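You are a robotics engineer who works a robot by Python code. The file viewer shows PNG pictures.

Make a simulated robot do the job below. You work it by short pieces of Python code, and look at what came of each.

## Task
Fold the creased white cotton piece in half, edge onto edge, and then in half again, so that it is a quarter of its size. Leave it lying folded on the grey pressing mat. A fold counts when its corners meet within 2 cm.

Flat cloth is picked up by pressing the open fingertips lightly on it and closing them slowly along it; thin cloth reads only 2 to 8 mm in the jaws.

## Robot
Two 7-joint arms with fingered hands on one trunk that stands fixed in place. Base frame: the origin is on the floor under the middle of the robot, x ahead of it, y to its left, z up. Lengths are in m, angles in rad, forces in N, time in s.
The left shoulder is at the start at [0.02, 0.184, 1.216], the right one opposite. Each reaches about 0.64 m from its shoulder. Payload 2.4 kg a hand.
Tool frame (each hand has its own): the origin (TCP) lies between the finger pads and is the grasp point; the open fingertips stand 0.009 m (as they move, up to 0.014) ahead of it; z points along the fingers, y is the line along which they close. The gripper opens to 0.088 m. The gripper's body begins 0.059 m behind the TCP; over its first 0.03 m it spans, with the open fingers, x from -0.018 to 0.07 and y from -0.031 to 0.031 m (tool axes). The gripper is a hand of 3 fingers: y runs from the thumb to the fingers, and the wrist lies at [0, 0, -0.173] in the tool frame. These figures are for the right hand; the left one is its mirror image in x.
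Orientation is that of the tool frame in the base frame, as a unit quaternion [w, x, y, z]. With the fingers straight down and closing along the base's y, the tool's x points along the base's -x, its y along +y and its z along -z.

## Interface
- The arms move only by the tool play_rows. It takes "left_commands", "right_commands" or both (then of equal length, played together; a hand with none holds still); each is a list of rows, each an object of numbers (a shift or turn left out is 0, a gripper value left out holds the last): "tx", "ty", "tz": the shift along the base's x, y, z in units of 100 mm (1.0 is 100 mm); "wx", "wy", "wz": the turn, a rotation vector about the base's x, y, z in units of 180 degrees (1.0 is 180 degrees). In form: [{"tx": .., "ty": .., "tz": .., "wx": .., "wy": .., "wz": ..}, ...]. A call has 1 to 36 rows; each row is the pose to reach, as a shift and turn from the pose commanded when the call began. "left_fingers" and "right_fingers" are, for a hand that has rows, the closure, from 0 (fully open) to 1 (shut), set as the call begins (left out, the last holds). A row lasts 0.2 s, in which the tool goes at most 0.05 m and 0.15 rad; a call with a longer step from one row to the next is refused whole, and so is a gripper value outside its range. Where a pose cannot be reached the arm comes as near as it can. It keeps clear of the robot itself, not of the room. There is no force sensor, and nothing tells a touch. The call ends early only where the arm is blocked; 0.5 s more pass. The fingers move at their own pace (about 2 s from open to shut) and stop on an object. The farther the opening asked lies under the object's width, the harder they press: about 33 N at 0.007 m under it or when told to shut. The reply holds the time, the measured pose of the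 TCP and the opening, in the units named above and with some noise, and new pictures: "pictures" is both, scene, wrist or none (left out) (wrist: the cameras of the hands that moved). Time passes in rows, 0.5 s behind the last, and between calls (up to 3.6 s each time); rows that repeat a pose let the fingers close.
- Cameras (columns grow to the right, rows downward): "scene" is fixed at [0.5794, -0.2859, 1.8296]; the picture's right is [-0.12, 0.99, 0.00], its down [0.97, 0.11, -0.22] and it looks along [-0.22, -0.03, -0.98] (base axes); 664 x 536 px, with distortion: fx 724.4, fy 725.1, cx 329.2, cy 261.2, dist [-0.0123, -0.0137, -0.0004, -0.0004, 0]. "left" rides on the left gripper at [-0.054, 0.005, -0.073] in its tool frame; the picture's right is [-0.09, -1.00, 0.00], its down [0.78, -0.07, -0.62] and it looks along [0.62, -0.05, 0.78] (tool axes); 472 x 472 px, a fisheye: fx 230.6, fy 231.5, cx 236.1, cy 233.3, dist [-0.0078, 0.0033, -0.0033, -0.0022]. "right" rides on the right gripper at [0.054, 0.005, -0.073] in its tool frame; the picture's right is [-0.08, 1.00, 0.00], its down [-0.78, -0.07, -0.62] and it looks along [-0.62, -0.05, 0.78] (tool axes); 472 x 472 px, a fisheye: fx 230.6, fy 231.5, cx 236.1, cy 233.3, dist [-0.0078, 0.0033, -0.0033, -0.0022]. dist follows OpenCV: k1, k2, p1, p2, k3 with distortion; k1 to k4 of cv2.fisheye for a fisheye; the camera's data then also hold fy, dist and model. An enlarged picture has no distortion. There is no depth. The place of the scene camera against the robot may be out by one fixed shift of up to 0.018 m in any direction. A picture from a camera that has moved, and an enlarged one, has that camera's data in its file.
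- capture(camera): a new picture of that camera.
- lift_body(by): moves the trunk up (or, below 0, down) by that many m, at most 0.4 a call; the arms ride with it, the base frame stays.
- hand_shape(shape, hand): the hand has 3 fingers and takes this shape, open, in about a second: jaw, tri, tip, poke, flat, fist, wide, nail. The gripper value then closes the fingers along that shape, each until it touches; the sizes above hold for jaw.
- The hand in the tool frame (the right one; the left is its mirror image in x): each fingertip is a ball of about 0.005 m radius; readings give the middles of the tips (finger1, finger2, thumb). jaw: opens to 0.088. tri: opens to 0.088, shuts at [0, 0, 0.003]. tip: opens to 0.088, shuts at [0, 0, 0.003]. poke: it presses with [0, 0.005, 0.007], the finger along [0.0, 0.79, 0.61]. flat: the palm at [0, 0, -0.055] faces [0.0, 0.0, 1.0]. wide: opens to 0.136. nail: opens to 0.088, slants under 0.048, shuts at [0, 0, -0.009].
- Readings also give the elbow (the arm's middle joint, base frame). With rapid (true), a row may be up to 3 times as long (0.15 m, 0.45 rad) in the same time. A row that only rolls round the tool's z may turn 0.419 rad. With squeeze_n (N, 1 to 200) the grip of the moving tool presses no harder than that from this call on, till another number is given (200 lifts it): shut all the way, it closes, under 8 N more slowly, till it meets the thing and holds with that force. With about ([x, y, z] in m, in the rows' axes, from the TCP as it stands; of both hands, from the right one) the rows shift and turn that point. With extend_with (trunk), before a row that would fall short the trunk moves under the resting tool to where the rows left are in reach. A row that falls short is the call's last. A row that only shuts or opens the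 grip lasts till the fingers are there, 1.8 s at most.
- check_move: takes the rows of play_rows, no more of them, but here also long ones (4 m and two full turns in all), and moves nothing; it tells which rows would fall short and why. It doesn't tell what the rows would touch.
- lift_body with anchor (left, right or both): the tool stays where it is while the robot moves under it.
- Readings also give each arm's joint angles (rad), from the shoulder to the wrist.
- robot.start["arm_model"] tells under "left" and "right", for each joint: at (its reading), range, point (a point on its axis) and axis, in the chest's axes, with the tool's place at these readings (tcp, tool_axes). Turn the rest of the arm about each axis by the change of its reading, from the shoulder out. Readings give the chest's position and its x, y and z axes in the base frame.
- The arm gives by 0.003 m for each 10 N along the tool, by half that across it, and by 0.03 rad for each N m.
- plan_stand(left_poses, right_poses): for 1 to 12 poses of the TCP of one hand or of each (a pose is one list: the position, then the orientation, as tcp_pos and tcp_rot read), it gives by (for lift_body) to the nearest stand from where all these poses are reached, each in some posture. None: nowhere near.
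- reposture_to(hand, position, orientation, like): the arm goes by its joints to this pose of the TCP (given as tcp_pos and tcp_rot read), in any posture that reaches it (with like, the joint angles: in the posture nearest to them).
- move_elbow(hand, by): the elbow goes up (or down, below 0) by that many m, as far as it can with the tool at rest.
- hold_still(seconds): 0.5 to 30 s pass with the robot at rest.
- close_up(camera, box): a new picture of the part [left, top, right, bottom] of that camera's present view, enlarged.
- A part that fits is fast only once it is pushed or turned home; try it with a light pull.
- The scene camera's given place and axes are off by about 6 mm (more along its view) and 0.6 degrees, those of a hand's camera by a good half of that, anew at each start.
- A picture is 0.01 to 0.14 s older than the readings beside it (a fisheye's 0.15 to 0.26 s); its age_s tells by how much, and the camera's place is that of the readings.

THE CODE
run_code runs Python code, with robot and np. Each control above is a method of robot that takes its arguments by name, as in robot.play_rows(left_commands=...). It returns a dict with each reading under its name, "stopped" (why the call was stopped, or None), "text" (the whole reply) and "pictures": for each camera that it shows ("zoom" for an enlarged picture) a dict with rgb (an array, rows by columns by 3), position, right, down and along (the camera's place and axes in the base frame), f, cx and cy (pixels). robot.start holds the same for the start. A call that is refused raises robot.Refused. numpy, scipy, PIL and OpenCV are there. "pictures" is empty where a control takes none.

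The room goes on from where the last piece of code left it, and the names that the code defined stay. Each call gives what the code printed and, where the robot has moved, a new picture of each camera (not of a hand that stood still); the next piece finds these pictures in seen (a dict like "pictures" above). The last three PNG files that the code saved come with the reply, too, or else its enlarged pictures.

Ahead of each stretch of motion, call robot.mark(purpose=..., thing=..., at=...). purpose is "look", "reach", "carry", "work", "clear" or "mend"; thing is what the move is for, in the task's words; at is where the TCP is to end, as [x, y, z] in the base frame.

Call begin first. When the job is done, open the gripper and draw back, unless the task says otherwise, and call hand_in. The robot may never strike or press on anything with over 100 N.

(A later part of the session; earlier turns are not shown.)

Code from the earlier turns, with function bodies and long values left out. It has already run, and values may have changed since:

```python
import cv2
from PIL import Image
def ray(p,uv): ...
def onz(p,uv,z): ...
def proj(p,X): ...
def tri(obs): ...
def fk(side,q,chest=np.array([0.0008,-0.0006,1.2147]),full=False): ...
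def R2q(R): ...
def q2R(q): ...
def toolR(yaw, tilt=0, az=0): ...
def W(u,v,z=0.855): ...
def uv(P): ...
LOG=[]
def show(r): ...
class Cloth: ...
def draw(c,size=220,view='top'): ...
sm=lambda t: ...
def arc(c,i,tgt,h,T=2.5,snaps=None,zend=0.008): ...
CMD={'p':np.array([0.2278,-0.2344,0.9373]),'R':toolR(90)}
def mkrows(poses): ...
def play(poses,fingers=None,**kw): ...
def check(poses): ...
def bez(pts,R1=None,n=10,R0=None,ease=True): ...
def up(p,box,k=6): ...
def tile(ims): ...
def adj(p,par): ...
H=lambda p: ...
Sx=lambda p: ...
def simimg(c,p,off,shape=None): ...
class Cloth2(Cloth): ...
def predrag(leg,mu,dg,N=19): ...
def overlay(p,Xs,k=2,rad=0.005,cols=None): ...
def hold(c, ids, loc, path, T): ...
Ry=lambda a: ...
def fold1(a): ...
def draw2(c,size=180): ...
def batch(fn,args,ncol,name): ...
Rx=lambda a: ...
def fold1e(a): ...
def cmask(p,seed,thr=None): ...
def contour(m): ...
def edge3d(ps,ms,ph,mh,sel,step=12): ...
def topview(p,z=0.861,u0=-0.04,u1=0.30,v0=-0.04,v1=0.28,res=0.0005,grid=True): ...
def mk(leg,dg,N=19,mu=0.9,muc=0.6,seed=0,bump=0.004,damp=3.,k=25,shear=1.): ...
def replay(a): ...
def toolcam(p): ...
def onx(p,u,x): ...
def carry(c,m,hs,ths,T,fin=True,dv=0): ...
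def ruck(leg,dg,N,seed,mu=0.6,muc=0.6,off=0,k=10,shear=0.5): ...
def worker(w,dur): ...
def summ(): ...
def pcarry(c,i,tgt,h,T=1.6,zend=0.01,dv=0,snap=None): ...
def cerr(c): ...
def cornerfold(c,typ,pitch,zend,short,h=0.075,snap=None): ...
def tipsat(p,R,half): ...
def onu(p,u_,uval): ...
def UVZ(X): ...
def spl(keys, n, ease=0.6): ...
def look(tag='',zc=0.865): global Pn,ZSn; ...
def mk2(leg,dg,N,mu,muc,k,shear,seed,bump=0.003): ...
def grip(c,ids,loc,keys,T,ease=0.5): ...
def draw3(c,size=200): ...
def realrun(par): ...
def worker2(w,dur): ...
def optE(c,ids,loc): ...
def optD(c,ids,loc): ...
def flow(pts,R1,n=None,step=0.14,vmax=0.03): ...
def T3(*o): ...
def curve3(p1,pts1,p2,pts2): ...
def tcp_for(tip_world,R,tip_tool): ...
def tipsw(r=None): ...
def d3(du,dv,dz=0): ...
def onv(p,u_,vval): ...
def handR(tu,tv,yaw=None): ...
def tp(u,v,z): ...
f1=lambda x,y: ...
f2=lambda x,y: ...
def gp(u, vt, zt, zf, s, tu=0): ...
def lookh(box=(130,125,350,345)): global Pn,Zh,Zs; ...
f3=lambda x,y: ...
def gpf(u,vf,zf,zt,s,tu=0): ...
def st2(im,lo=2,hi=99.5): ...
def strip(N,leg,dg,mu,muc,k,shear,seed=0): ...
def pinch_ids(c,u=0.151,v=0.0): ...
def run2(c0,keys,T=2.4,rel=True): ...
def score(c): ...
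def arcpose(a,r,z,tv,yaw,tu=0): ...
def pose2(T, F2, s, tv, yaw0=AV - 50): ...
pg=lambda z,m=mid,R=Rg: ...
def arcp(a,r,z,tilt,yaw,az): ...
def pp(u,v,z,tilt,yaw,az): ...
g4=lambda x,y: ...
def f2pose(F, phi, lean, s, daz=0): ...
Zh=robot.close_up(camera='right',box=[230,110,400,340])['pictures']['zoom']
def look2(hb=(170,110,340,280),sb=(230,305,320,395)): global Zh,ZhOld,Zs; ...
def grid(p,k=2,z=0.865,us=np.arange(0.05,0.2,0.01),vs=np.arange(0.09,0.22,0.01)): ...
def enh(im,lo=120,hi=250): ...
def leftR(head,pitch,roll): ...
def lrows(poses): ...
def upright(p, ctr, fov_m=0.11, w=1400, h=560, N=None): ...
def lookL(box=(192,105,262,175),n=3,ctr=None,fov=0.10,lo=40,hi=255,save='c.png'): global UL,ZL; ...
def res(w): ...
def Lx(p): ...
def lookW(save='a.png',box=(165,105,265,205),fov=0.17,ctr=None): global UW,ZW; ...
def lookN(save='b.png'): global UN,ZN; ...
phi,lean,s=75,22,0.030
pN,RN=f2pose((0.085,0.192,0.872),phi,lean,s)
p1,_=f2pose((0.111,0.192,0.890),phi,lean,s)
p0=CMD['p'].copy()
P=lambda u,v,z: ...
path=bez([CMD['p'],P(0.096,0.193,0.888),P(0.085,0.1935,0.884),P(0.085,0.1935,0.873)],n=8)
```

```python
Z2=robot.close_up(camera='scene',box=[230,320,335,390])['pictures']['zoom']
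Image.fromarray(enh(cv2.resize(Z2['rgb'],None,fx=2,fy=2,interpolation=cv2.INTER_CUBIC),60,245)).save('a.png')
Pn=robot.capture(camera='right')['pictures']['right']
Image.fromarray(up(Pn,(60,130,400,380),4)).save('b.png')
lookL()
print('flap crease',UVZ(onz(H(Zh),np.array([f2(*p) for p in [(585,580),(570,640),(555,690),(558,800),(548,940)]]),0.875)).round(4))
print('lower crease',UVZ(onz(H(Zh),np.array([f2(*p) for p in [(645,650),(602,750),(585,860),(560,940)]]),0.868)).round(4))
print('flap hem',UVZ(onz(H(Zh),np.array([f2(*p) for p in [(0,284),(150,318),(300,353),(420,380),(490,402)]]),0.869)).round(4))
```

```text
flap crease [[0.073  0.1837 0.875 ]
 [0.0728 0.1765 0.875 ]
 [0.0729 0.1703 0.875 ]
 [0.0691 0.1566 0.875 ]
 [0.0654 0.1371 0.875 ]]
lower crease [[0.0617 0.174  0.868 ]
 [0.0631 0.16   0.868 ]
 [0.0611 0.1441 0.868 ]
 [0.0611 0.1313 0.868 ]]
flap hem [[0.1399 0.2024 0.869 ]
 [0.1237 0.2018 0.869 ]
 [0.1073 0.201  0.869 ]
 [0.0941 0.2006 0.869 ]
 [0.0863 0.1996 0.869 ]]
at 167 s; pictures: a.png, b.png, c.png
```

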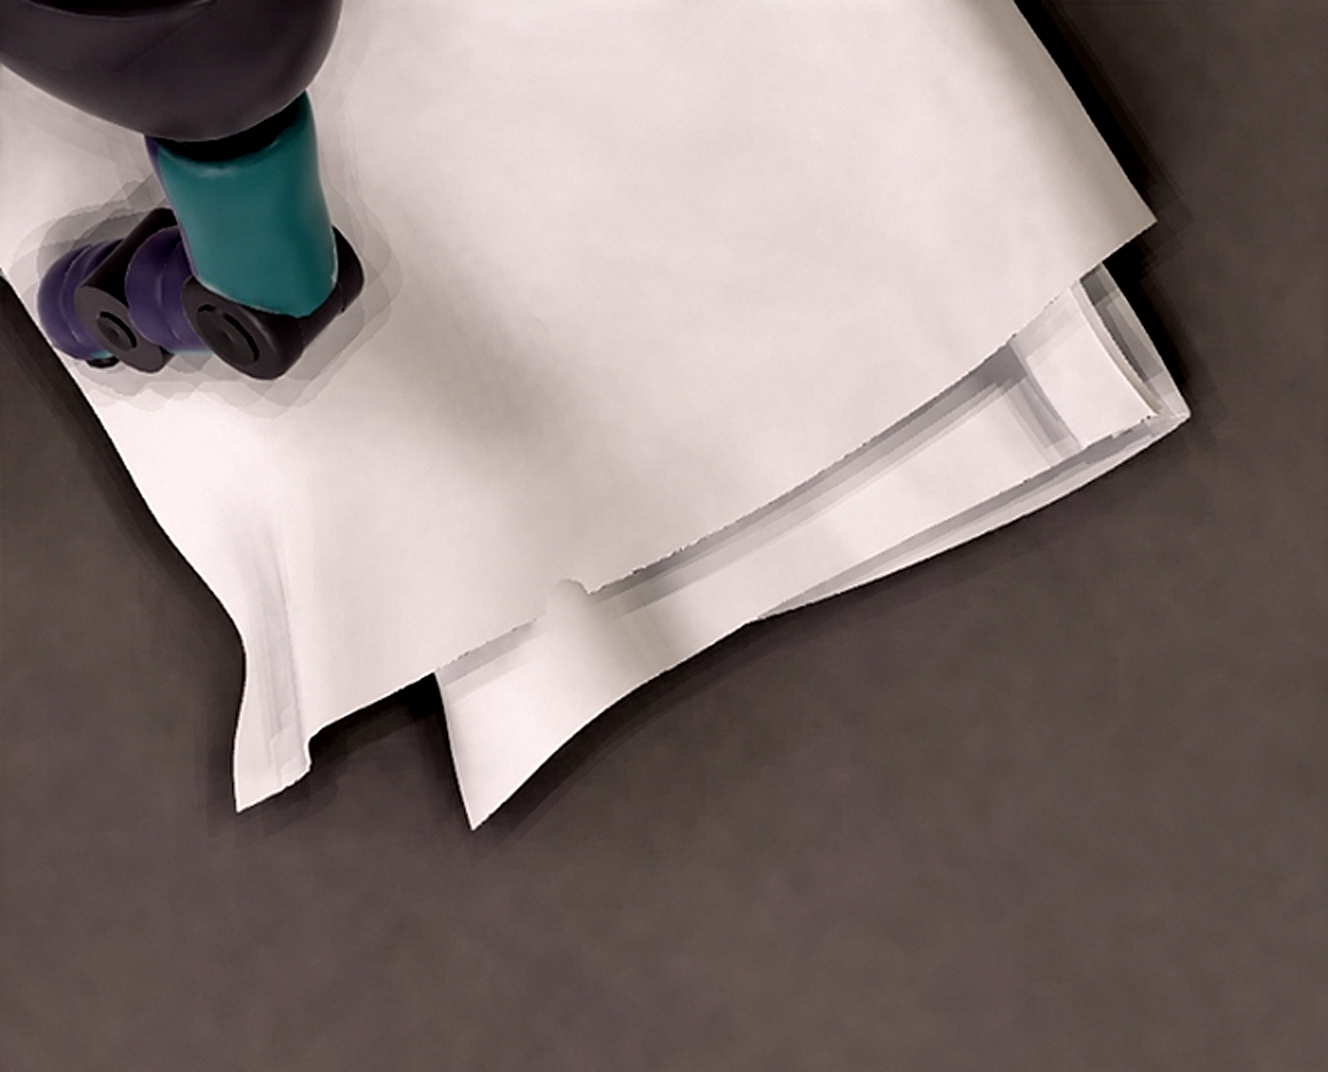

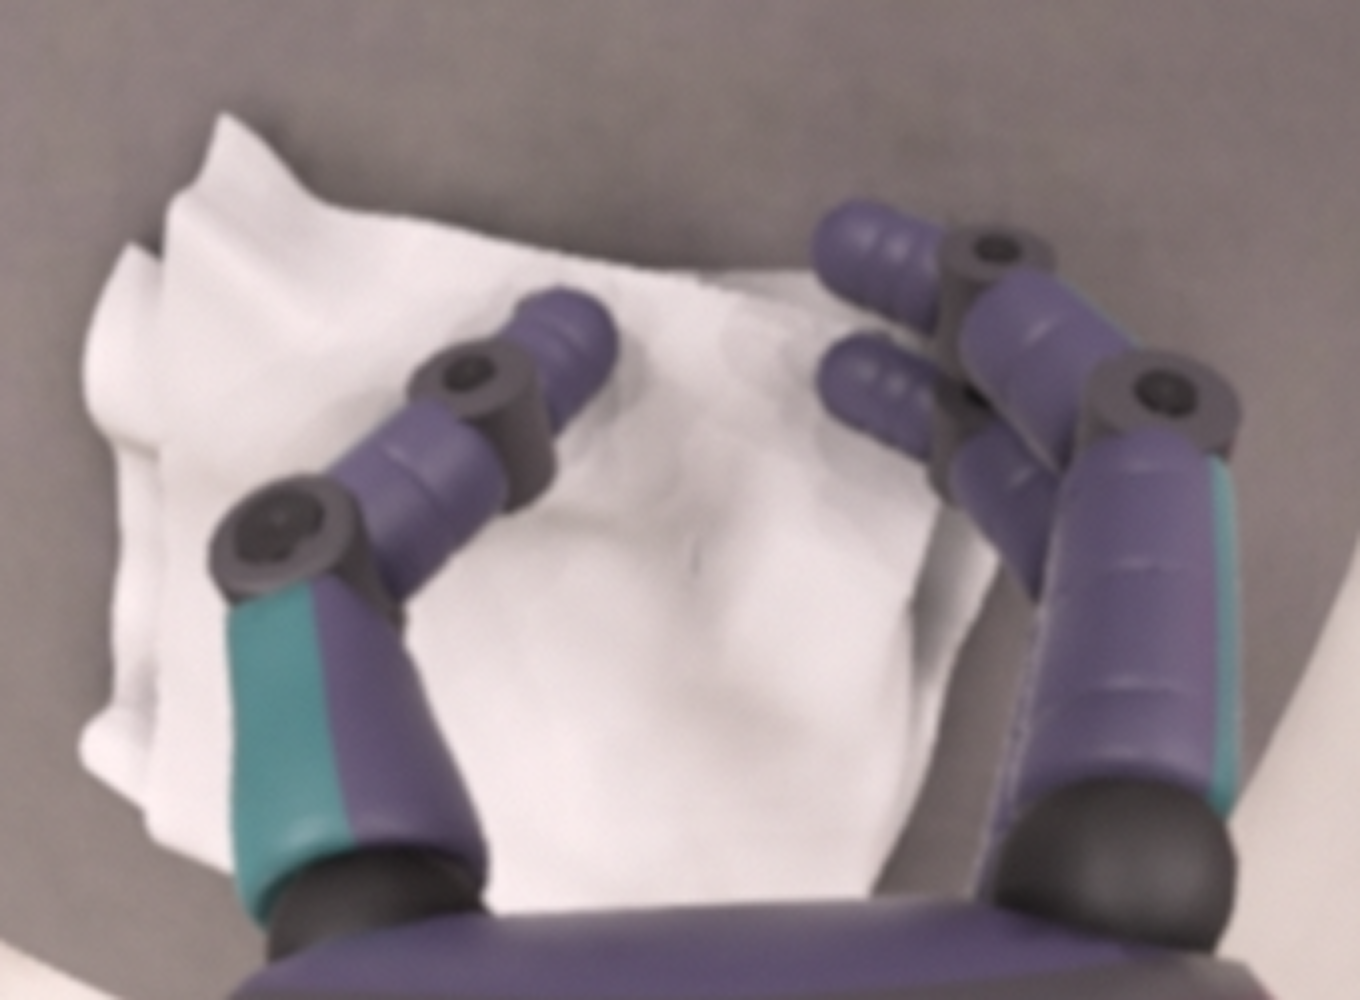

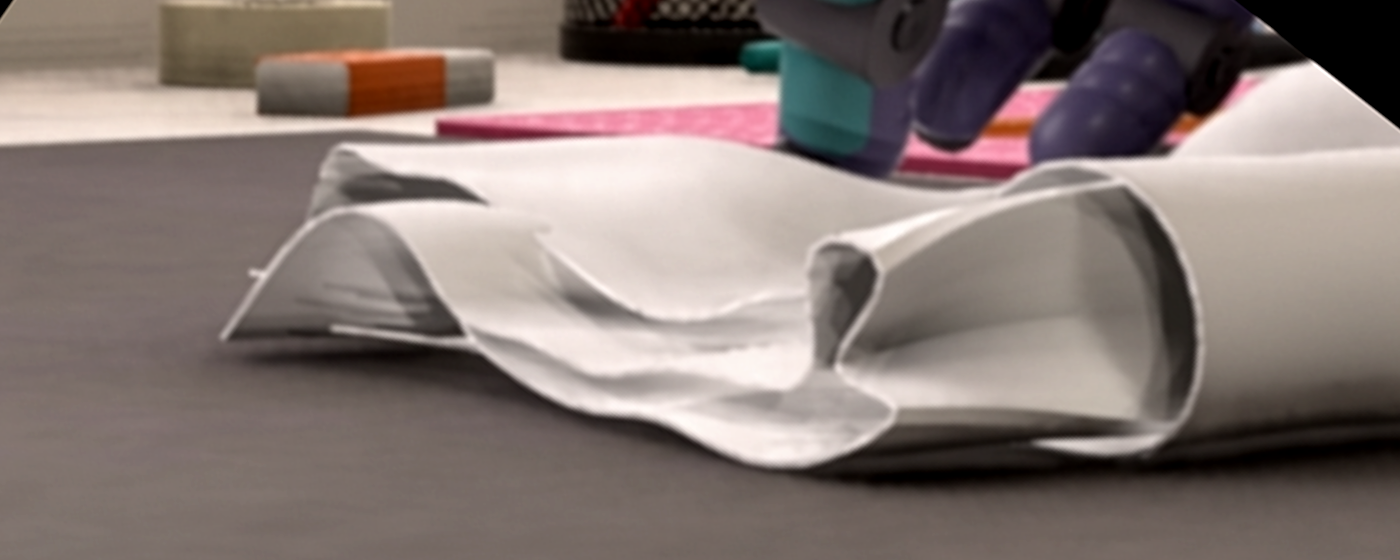

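```python
p0=CMD['p'].copy()
path=bez([p0,p0+[0,0,0.014],p0+d3(0.004,0,0.024)],n=5)
robot.mark(purpose='clear',thing='standing folded corner of the white cotton piece',at=[float(x) for x in path[-1][0]])
r=play(path)
print('tips',UVZ(tipsw()).round(4))
look2(hb=(180,150,360,330),sb=(195,275,295,365))
lookW('c.png')
```

```text
t 168.5 stop None pos [0.4723, -0.4194, 0.9023] rot [0.053, 0.942, -0.277, 0.182] open 0.0203
 tips [[0.0075, 0.0144, 0.0027], [-0.0081, 0.0154, 0.0032], [0.0, -0.0168, 0.0029]] q [2.004, 0.571, 0.178, 0.777, -0.553, -0.85, 1.908] elbow [0.218, -0.309, 1.117] chest [0.0001, -0.0003, 1.056]
 err mm [-2.1  0.2 -0.9] deg [0.13 0.09 0.03]
tips [[0.0919 0.2054 0.9026]
 [0.0872 0.1918 0.8963]
 [0.1202 0.1906 0.8996]]
at 168 s; pictures: scene, right, a.png, b.png, c.png
```

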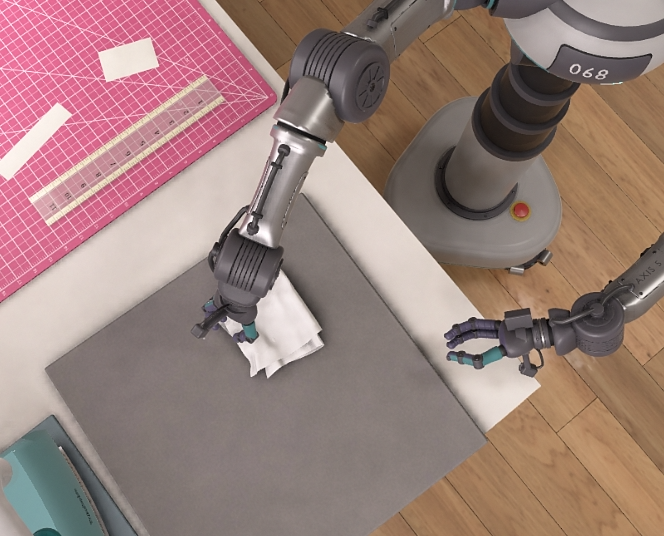

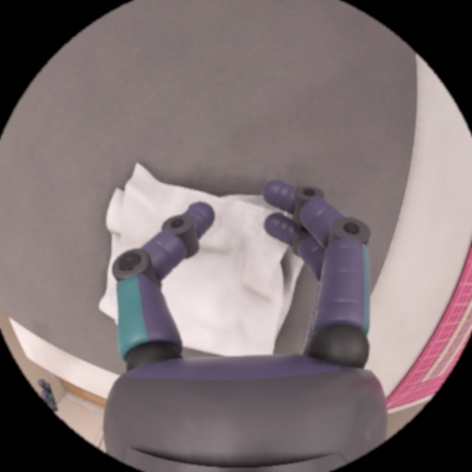

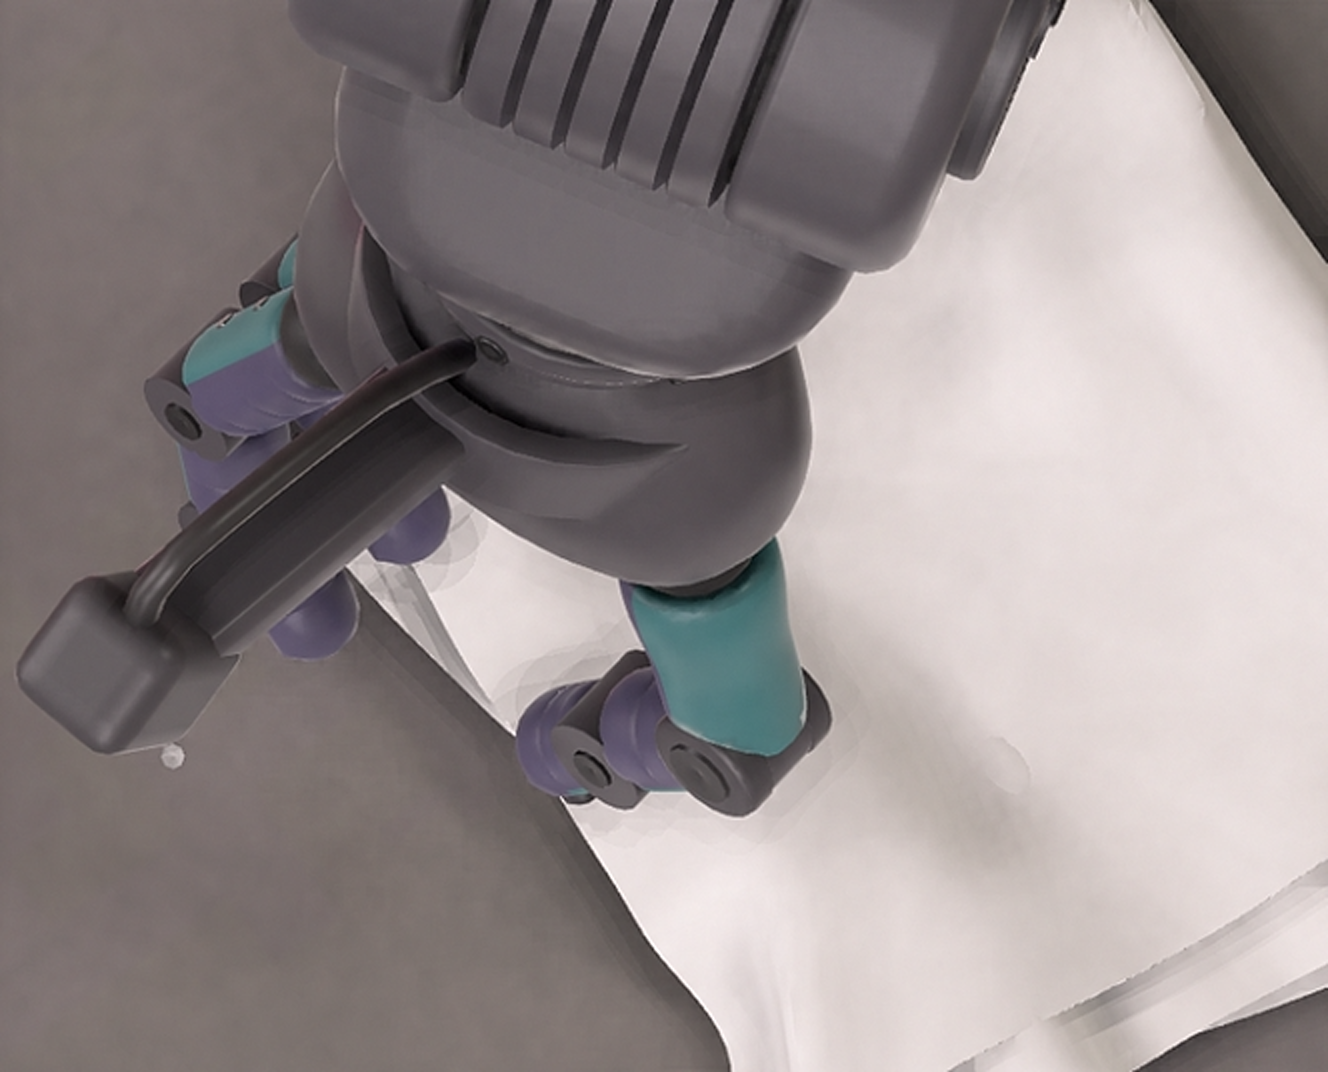

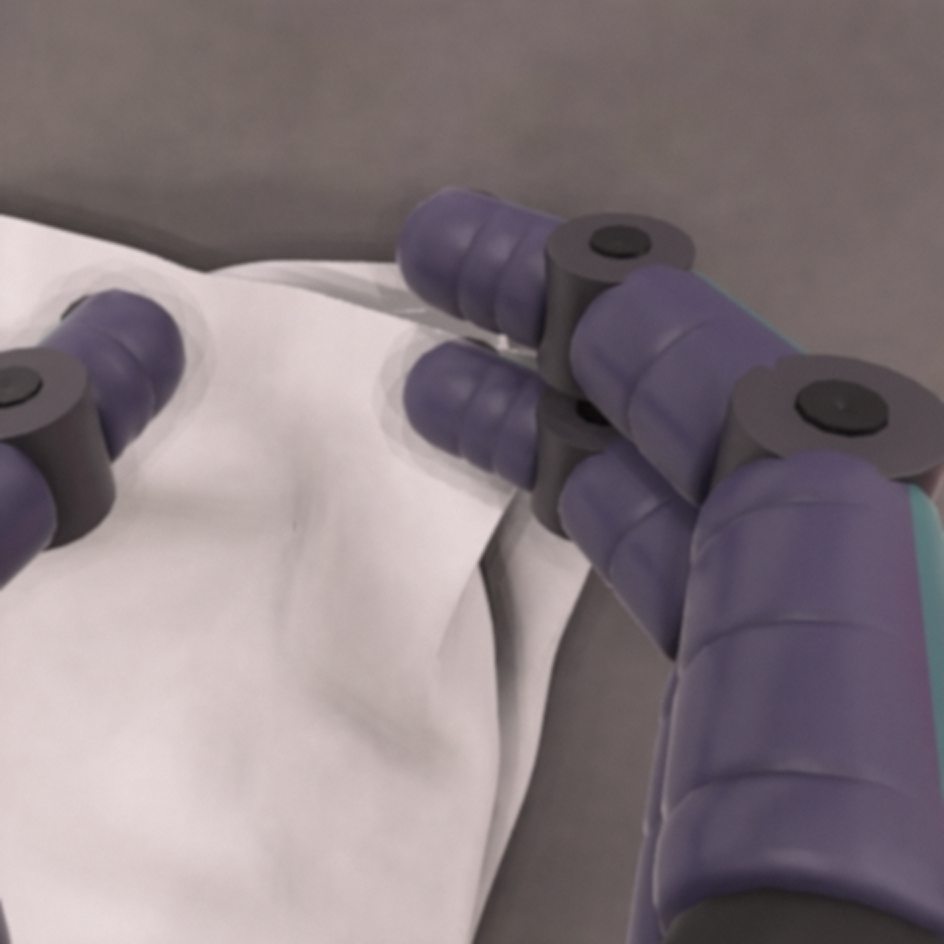

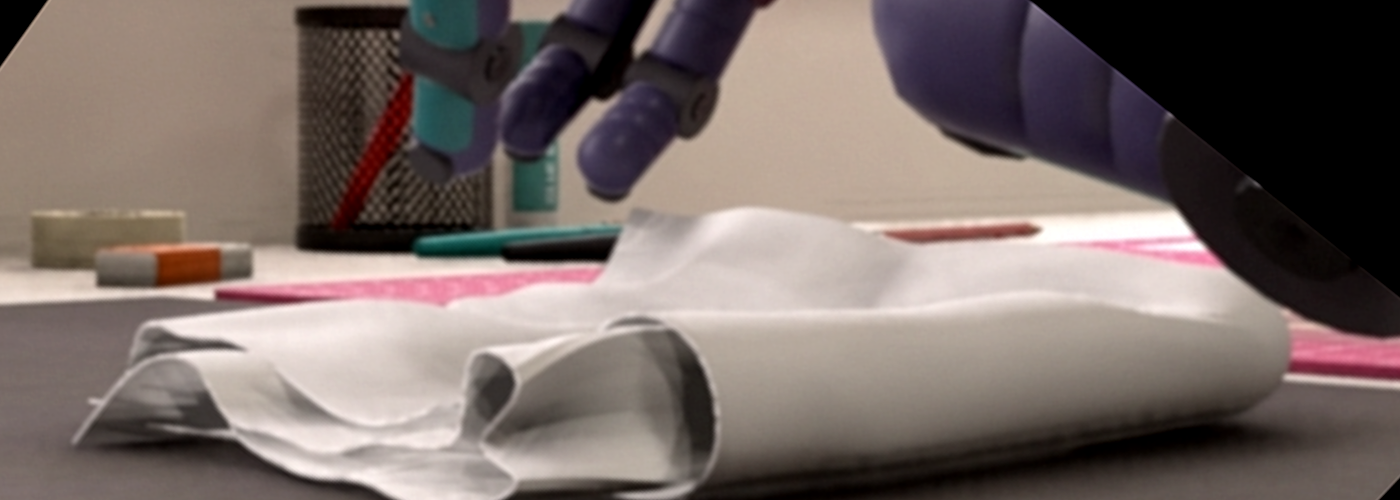

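```python
ps=robot.start['pictures']['scene']
Image.fromarray(topview(Sx(ps),z=0.862)).save('a.png') if False else None
names=[k for k,v in globals().items() if isinstance(v,dict) and 'rgb' in v]
print(names)
print([(i,r_['time_s'],list(r_['pictures'])) for i,r_ in enumerate(LOG) if r_.get('pictures')])
Image.fromarray(cv2.resize(ps['rgb'],None,fx=2,fy=2,interpolation=cv2.INTER_CUBIC)).save('a.png')
```

```text
['Z0', 'ZR', 'ZR2', 'S0', 'P1', 'S1', 'ps', 'P2', 'Z2', 'ZS', 'P0', 'Z3', 'P3', 'Z3b', 'Z3c', 'Z4', 'ZL', 'ZS5', 'P5', 'Z5', 'Z6', 'ZS6', 'P6', 'Z6b', 'ZSb', 'Za', 'Zb', 'ZS7', 'Z7', 'Z7b', 'ZS7b', 'P7', 'P8', 'ZS8', 'Z8', 'P9', 'ZS9', 'Z9', 'Z9b', 'ZS9f', 'ZS10', 'Z10', 'P10', 'ZSn', 'Pn', 'ZS11', 'P11', 'ZS12', 'P12', 'ZS12b', 'ZS13', 'P13', 'c12', 'c13', 'd13', 'Z14', 'ZS14', 'P14', 'Z14b', 'Z15', 'ZS15', 'P15', 'Z16', 'ZS16', 'P16', 'ZS16f', 'P17', 'ZS17f', 'Z17', 'Z18', 'P18', 'ZS18', 'Z19', 'ZS20', 'P20', 'ZS21', 'ZS22', 'P22', 'Z22', 'ZS22b', 'Z23', 'ZS23', 'Z24', 'ZS24', 'Z25', 'ZS25', 'Z26', 'ZS26', 'ZS27', 'P27', 'Z27', 'ZS27b', 'Z1', 'SN0', 'ZN0', 'H2', 'Zh', 'Zs', 'H3', 'Hh', 'H7', 'Zp', 'Zp3', 'Hp', 'Hp3', 'Z1n', 'Hq', 'H4', 'Zd', 'Hd', 'ZhOld', 'PL', 'UL', 'U1', 'U2', 'Zt', 'ZW', 'UW', 'ZN', 'UN']
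[(2, 6.1, ['right']), (3, 8.2, ['right']), (4, 9.9, ['right']), (5, 11.7, ['scene', 'right']), (6, 13.6, ['scene']), (7, 15.4, ['scene', 'right']), (8, 17.7, ['scene', 'right']), (9, 19.4, ['right']), (10, 21.1, ['scene', 'right']), (11, 23.6, ['scene', 'right']), (12, 26.3, ['scene', 'right']), (13, 27.6, ['right']), (14, 29.7, ['scene', 'right']), (15, 34.3, ['scene', 'right']), (16, 37.0, ['scene', 'right']), (17, 38.1, ['scene', 'right']), (18, 39.8, ['scene', 'right']), (20, 43.5, ['scene', 'right']), (21, 48.0, ['scene', 'right']), (22, 49.5, ['scene', 'right']), (23, 50.6, ['right']), (24, 51.8, ['scene', 'right']), (25, 54.1, ['scene', 'right']), (26, 55.6, ['right']), (27, 58.0, ['scene', 'right']), (28, 59.0, ['right']), (29, 60.2, ['scene', 'right']), (30, 63.2, ['scene', 'right']), (31, 64.4, ['scene', 'right']), (33, 67.0, ['scene', 'right']), (34, 68.6, ['scene', 'right']), (35, 71.1, ['scene', 'right']), (36, 72.6, ['scene', 'right']), (37, 75.0, ['scene', 'right']), (38, 79.0, ['scene', 'right']), (39, 81.8, ['scene', 'right'])]
at 168 s; pictures: a.png
```

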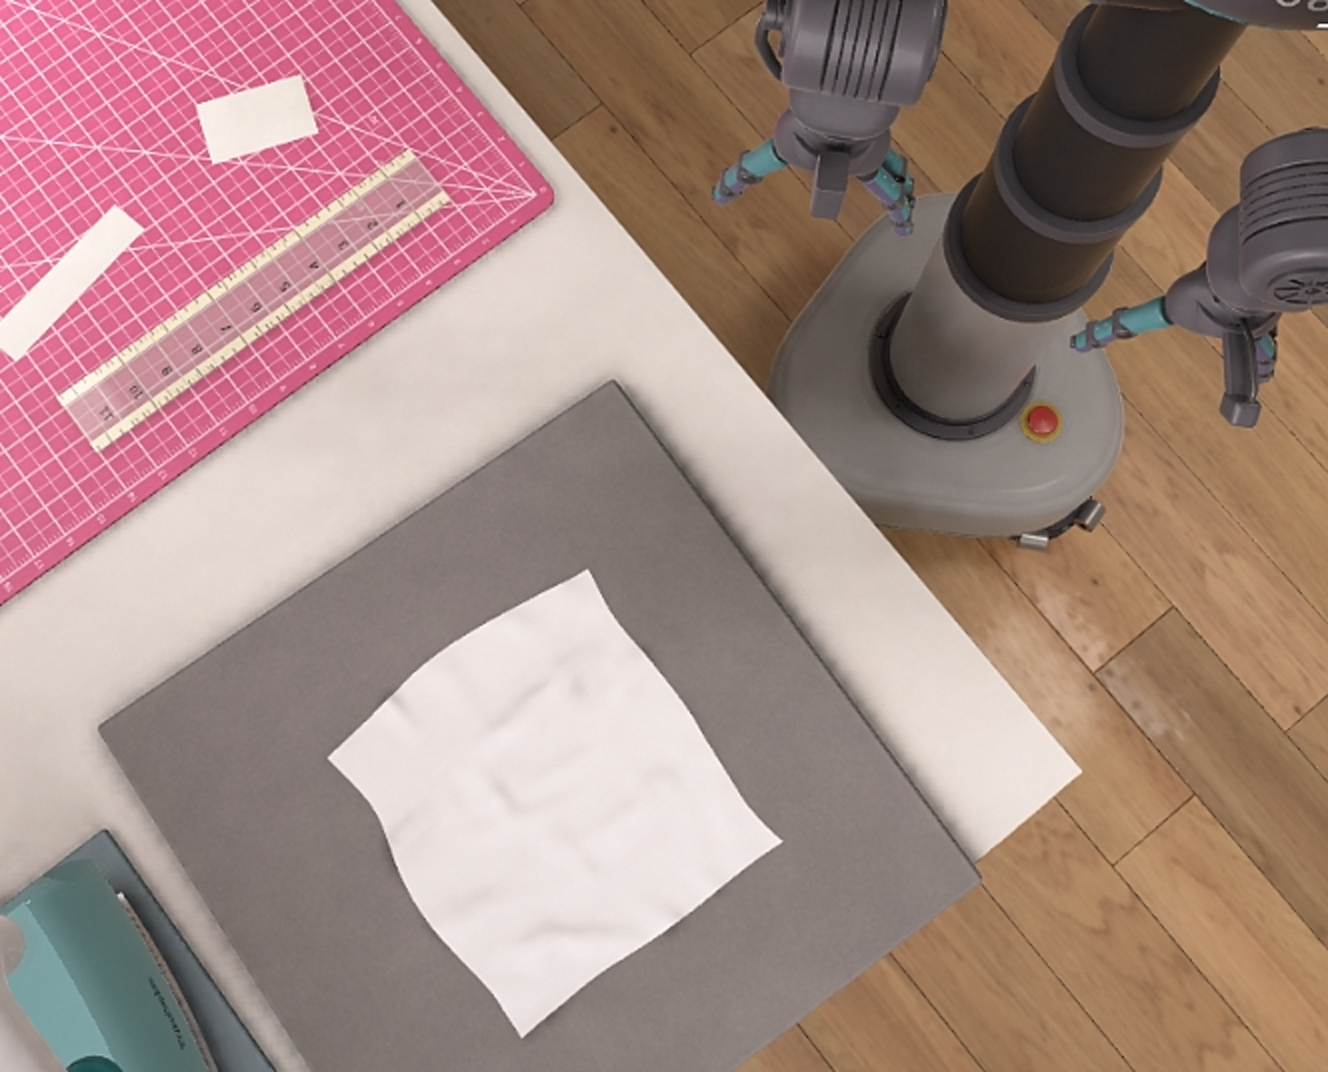

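```python
cs=np.array([f2(*p) for p in [(588,570),(783,842),(522,1037),(329,758)]])
X=UVZ(onz(Sx(ps),cs,0.862));print(X.round(3));print(np.linalg.norm(X-np.roll(X,-1,0),axis=1).round(3))
ims=[topview(Sx(ps),u0=0.02,u1=0.36,v0=0.0,v1=0.36,res=0.0008)]
for i in (20,22,25,27,30,33,36,39):
    ims.append(topview(Sx(LOG[i]['pictures']['scene']),u0=0.02,u1=0.36,v0=0.0,v1=0.36,res=0.0008))
Image.fromarray(np.vstack([tile(ims[:3]),tile(ims[3:6]),tile(ims[6:9])])).save('a.png')
```

```text
[[0.101 0.094 0.862]
 [0.325 0.093 0.862]
 [0.326 0.302 0.862]
 [0.106 0.307 0.862]]
[0.224 0.209 0.22  0.213]
at 168 s; pictures: a.png
```

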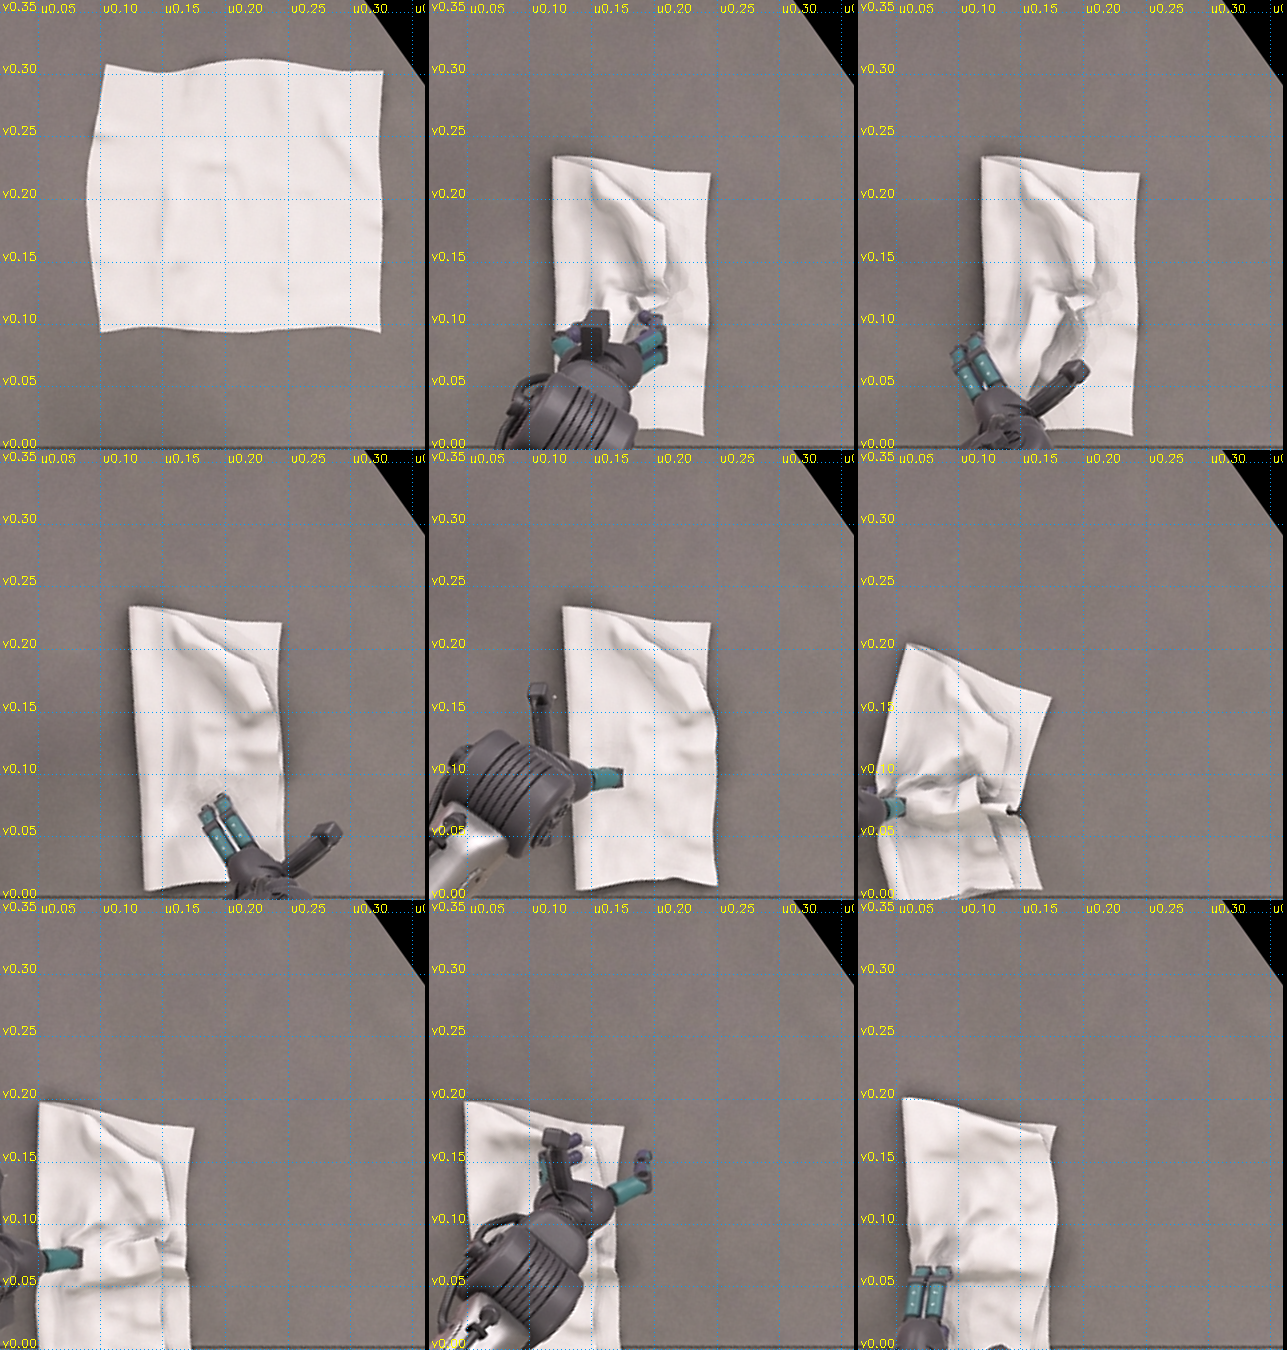

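```python
Z2=robot.close_up(camera='scene',box=[225,325,305,390])['pictures']['zoom']
Image.fromarray(enh(topview(Sx(Z2),z=0.868,u0=0.105,u1=0.205,v0=0.14,v1=0.225,res=0.0001,grid=False),60,250)).save('a.png')
def tvgrid(p,z,u0,u1,v0,v1,res=0.0001,lo=60,hi=250):
    im=enh(topview(p,z=z,u0=u0,u1=u1,v0=v0,v1=v1,res=res,grid=False),lo,hi).copy();h,w=im.shape[:2]
    for g in np.arange(0,0.3,0.01):
        x=int(round((g-u0)/res));y=int(round(h-1-(g-v0)/res))
        if 0<=x<w: im[::8,x]=(0,160,255);cv2.putText(im,'%.2f'%g,(x+2,12),0,0.45,(255,255,0))
        if 0<=y<h: im[y,::8]=(0,160,255);cv2.putText(im,'%.2f'%g,(2,y-2),0,0.45,(255,255,0))
    return im
Image.fromarray(tvgrid(Sx(Z2),0.868,0.105,0.205,0.14,0.225)).save('a.png')
lookL(save='b.png')
Zh2=robot.close_up(camera='right',box=[95,145,225,275])['pictures']['zoom']
Image.fromarray(enh(cv2.resize(Zh2['rgb'],None,fx=2,fy=2,interpolation=cv2.INTER_CUBIC),60,240)).save('c.png')
```

```text
at 168 s; pictures: a.png, b.png, c.png
```

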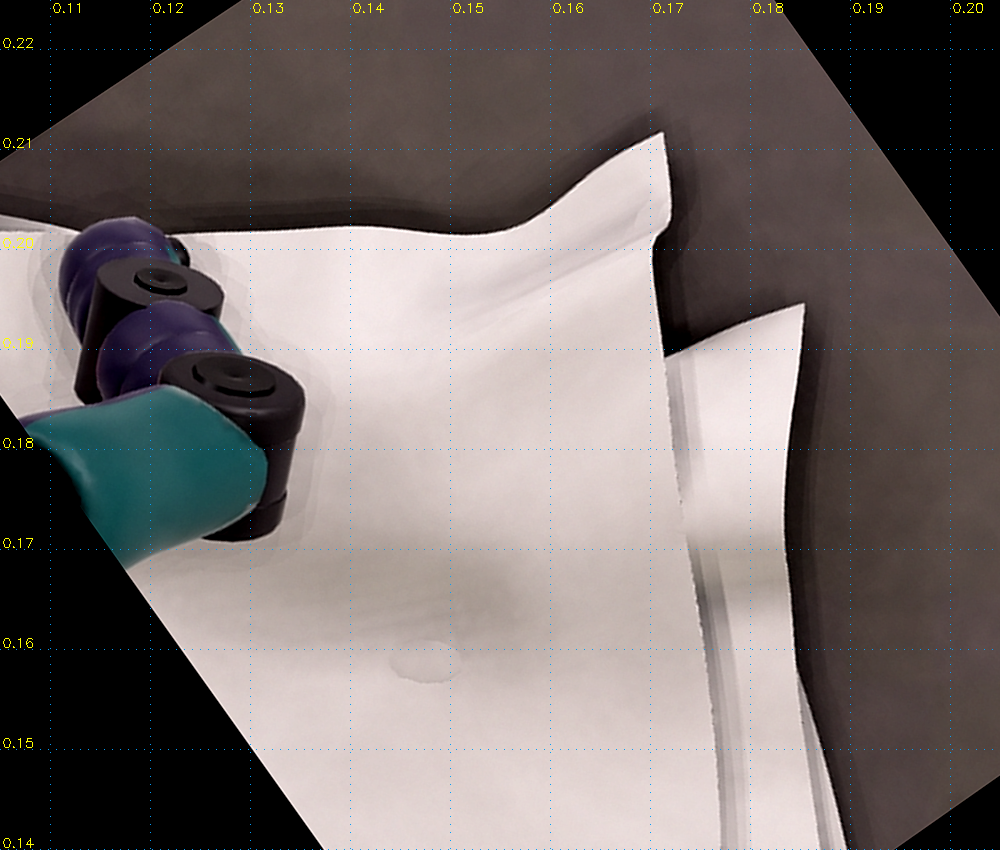

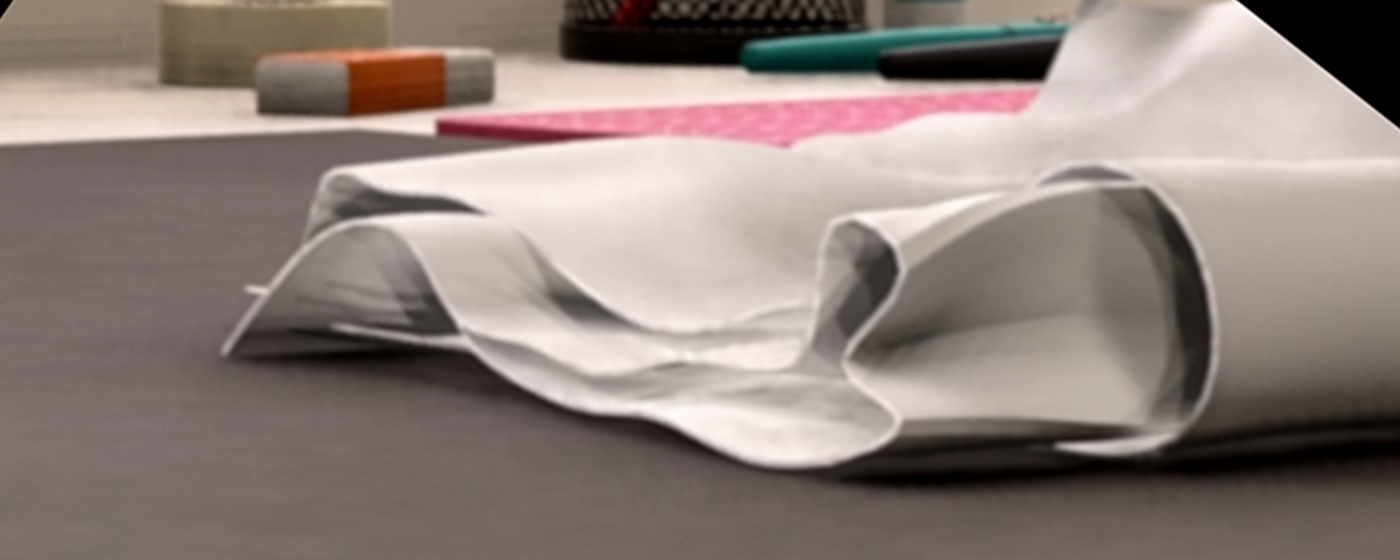

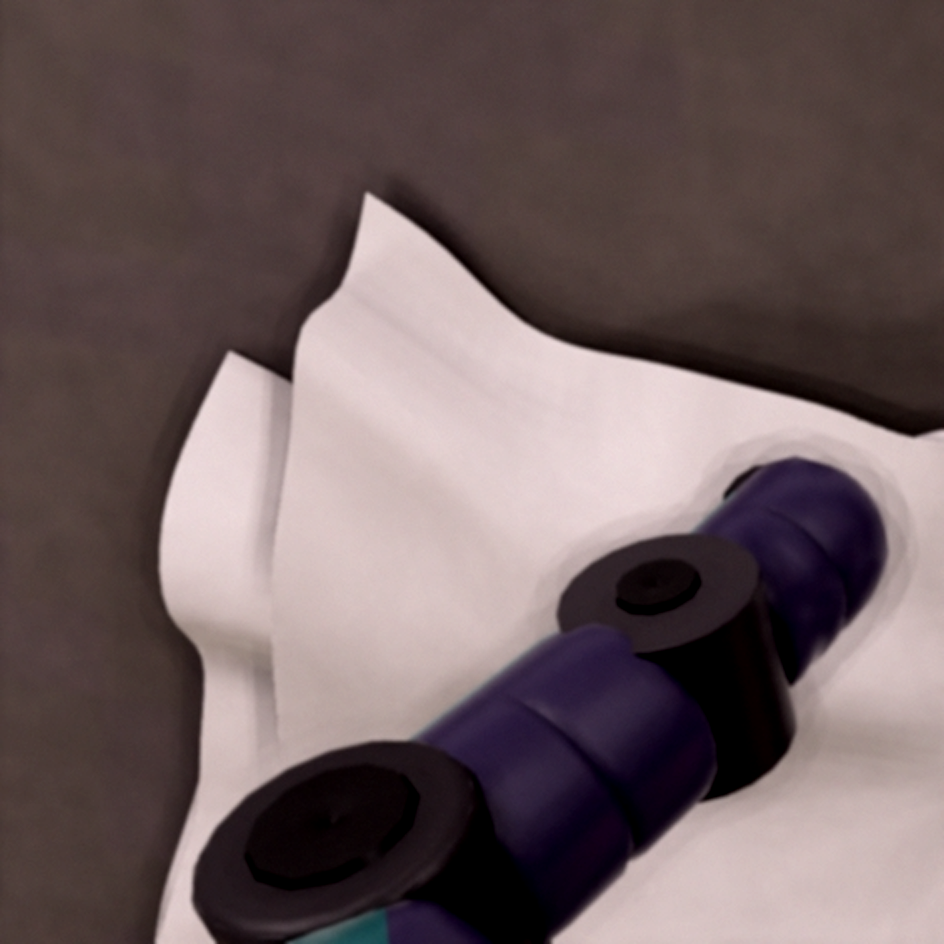

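```python
phi,lean,s=18,44,0.038
pB,RB=f2pose((0.1535,0.2005,0.8675),phi,lean,s)
print(UVZ(tipsat(pB,RB,s/2)).round(4),np.linalg.norm(pB-0.173*RB[:,2]-np.array([0.02,-0.184,1.056])))
p0=CMD['p'].copy();pA=pB+[0,0,0.020]
path=bez([p0,(p0+pA)/2+[0,0,0.008],pA+[0,0,0.004],pA],RB,n=10)[:-1]
path+= [(pB+[0,0,dz],RB) for dz in (0.017,0.009,0.003,0.0)]
for p_,R_ in path: print(UVZ(tipsat(p_,R_,s/2)).round(3).tolist())
c=check(path)
```

```text
[[0.1641 0.2039 0.879 ]
 [0.1532 0.2004 0.8679]
 [0.1704 0.166  0.8734]] 0.4508850235120246
[[0.095, 0.209, 0.904], [0.091, 0.195, 0.898], [0.129, 0.189, 0.901]]
[[0.104, 0.208, 0.905], [0.098, 0.195, 0.898], [0.136, 0.186, 0.902]]
[[0.114, 0.208, 0.905], [0.108, 0.195, 0.897], [0.144, 0.183, 0.902]]
[[0.126, 0.207, 0.904], [0.118, 0.196, 0.896], [0.152, 0.179, 0.902]]
[[0.136, 0.206, 0.903], [0.128, 0.196, 0.895], [0.16, 0.175, 0.901]]
[[0.146, 0.206, 0.902], [0.136, 0.197, 0.893], [0.165, 0.172, 0.899]]
[[0.154, 0.205, 0.901], [0.143, 0.198, 0.891], [0.169, 0.17, 0.898]]
[[0.159, 0.204, 0.9], [0.149, 0.199, 0.89], [0.171, 0.168, 0.896]]
[[0.163, 0.204, 0.899], [0.152, 0.2, 0.889], [0.171, 0.167, 0.894]]
[[0.164, 0.204, 0.896], [0.153, 0.2, 0.885], [0.17, 0.166, 0.89]]
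[[0.164, 0.204, 0.888], [0.153, 0.2, 0.877], [0.17, 0.166, 0.882]]
[[0.164, 0.204, 0.882], [0.153, 0.2, 0.871], [0.17, 0.166, 0.876]]
[[0.164, 0.204, 0.879], [0.153, 0.2, 0.868], [0.17, 0.166, 0.873]]
every row is in reach
right fingertips at the last pose, as now bent (base frame): [[0.52, -0.383, 0.879], [0.51, -0.387, 0.868], [0.502, -0.357, 0.873]]
at 168 s; pictures: scene
```

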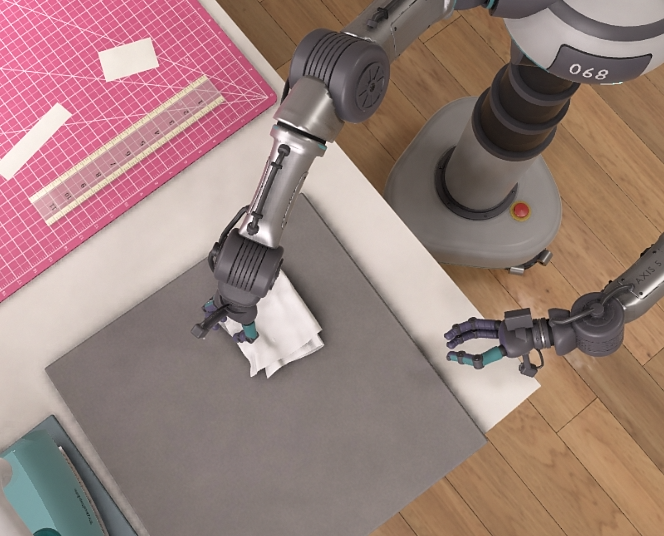

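```python
phi,lean,s=13,45,0.038
pB,RB=f2pose((0.1545,0.2005,0.8675),phi,lean,s)
print(UVZ(tipsat(pB,RB,s/2)).round(4),np.linalg.norm(pB-0.173*RB[:,2]-np.array([0.02,-0.184,1.056])))
p0=CMD['p'].copy();pA=pB+[0,0,0.020]
path=bez([p0,(p0+pA)/2+[0,0,0.008],pA+[0,0,0.004],pA],RB,n=11)[:-1]
path+= [(pB+[0,0,dz],RB) for dz in (0.017,0.009,0.003,0.0)]
c=robot.check_move(right_commands=mkrows(path));print(c['text'][:100])
if 'every row' in c['text']:
    robot.mark(purpose='reach',thing='top corner of the white cotton piece',at=[float(x) for x in pB])
    r=play(path,fingers=0.69)
    print('tips',UVZ(tipsw()).round(4))
    look2(hb=(165,130,335,300),sb=(230,315,320,390))
    lookL()
```

```text
[[0.1652 0.203  0.8792]
 [0.1542 0.2004 0.8679]
 [0.1682 0.1647 0.8735]] 0.4581761539753264
every row is in reach
right fingertips at the last pose, as now bent (base frame): [[0.52, -0.381, 0
t 171.6 stop None pos [0.5046, -0.3707, 0.8757] rot [-0.095, 0.894, 0.233, 0.371] open 0.0279
 tips [[0.0084, 0.0188, 0.0033], [-0.0081, 0.0186, 0.0027], [-0.0007, -0.0203, 0.0026]] q [1.6, 0.829, 1.019, 0.606, -0.361, -0.84, 0.384] elbow [0.1979, -0.3471, 1.047] chest [0.0, -0.0003, 1.0562]
 err mm [-3.2  1.3  0.1] deg [-0.14 -0.11 -0.06]
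tips [[0.1642 0.1997 0.8794]
 [0.1524 0.1968 0.8681]
 [0.1662 0.1601 0.8733]]
at 172 s; pictures: scene, right, a.png, b.png, c.png
```

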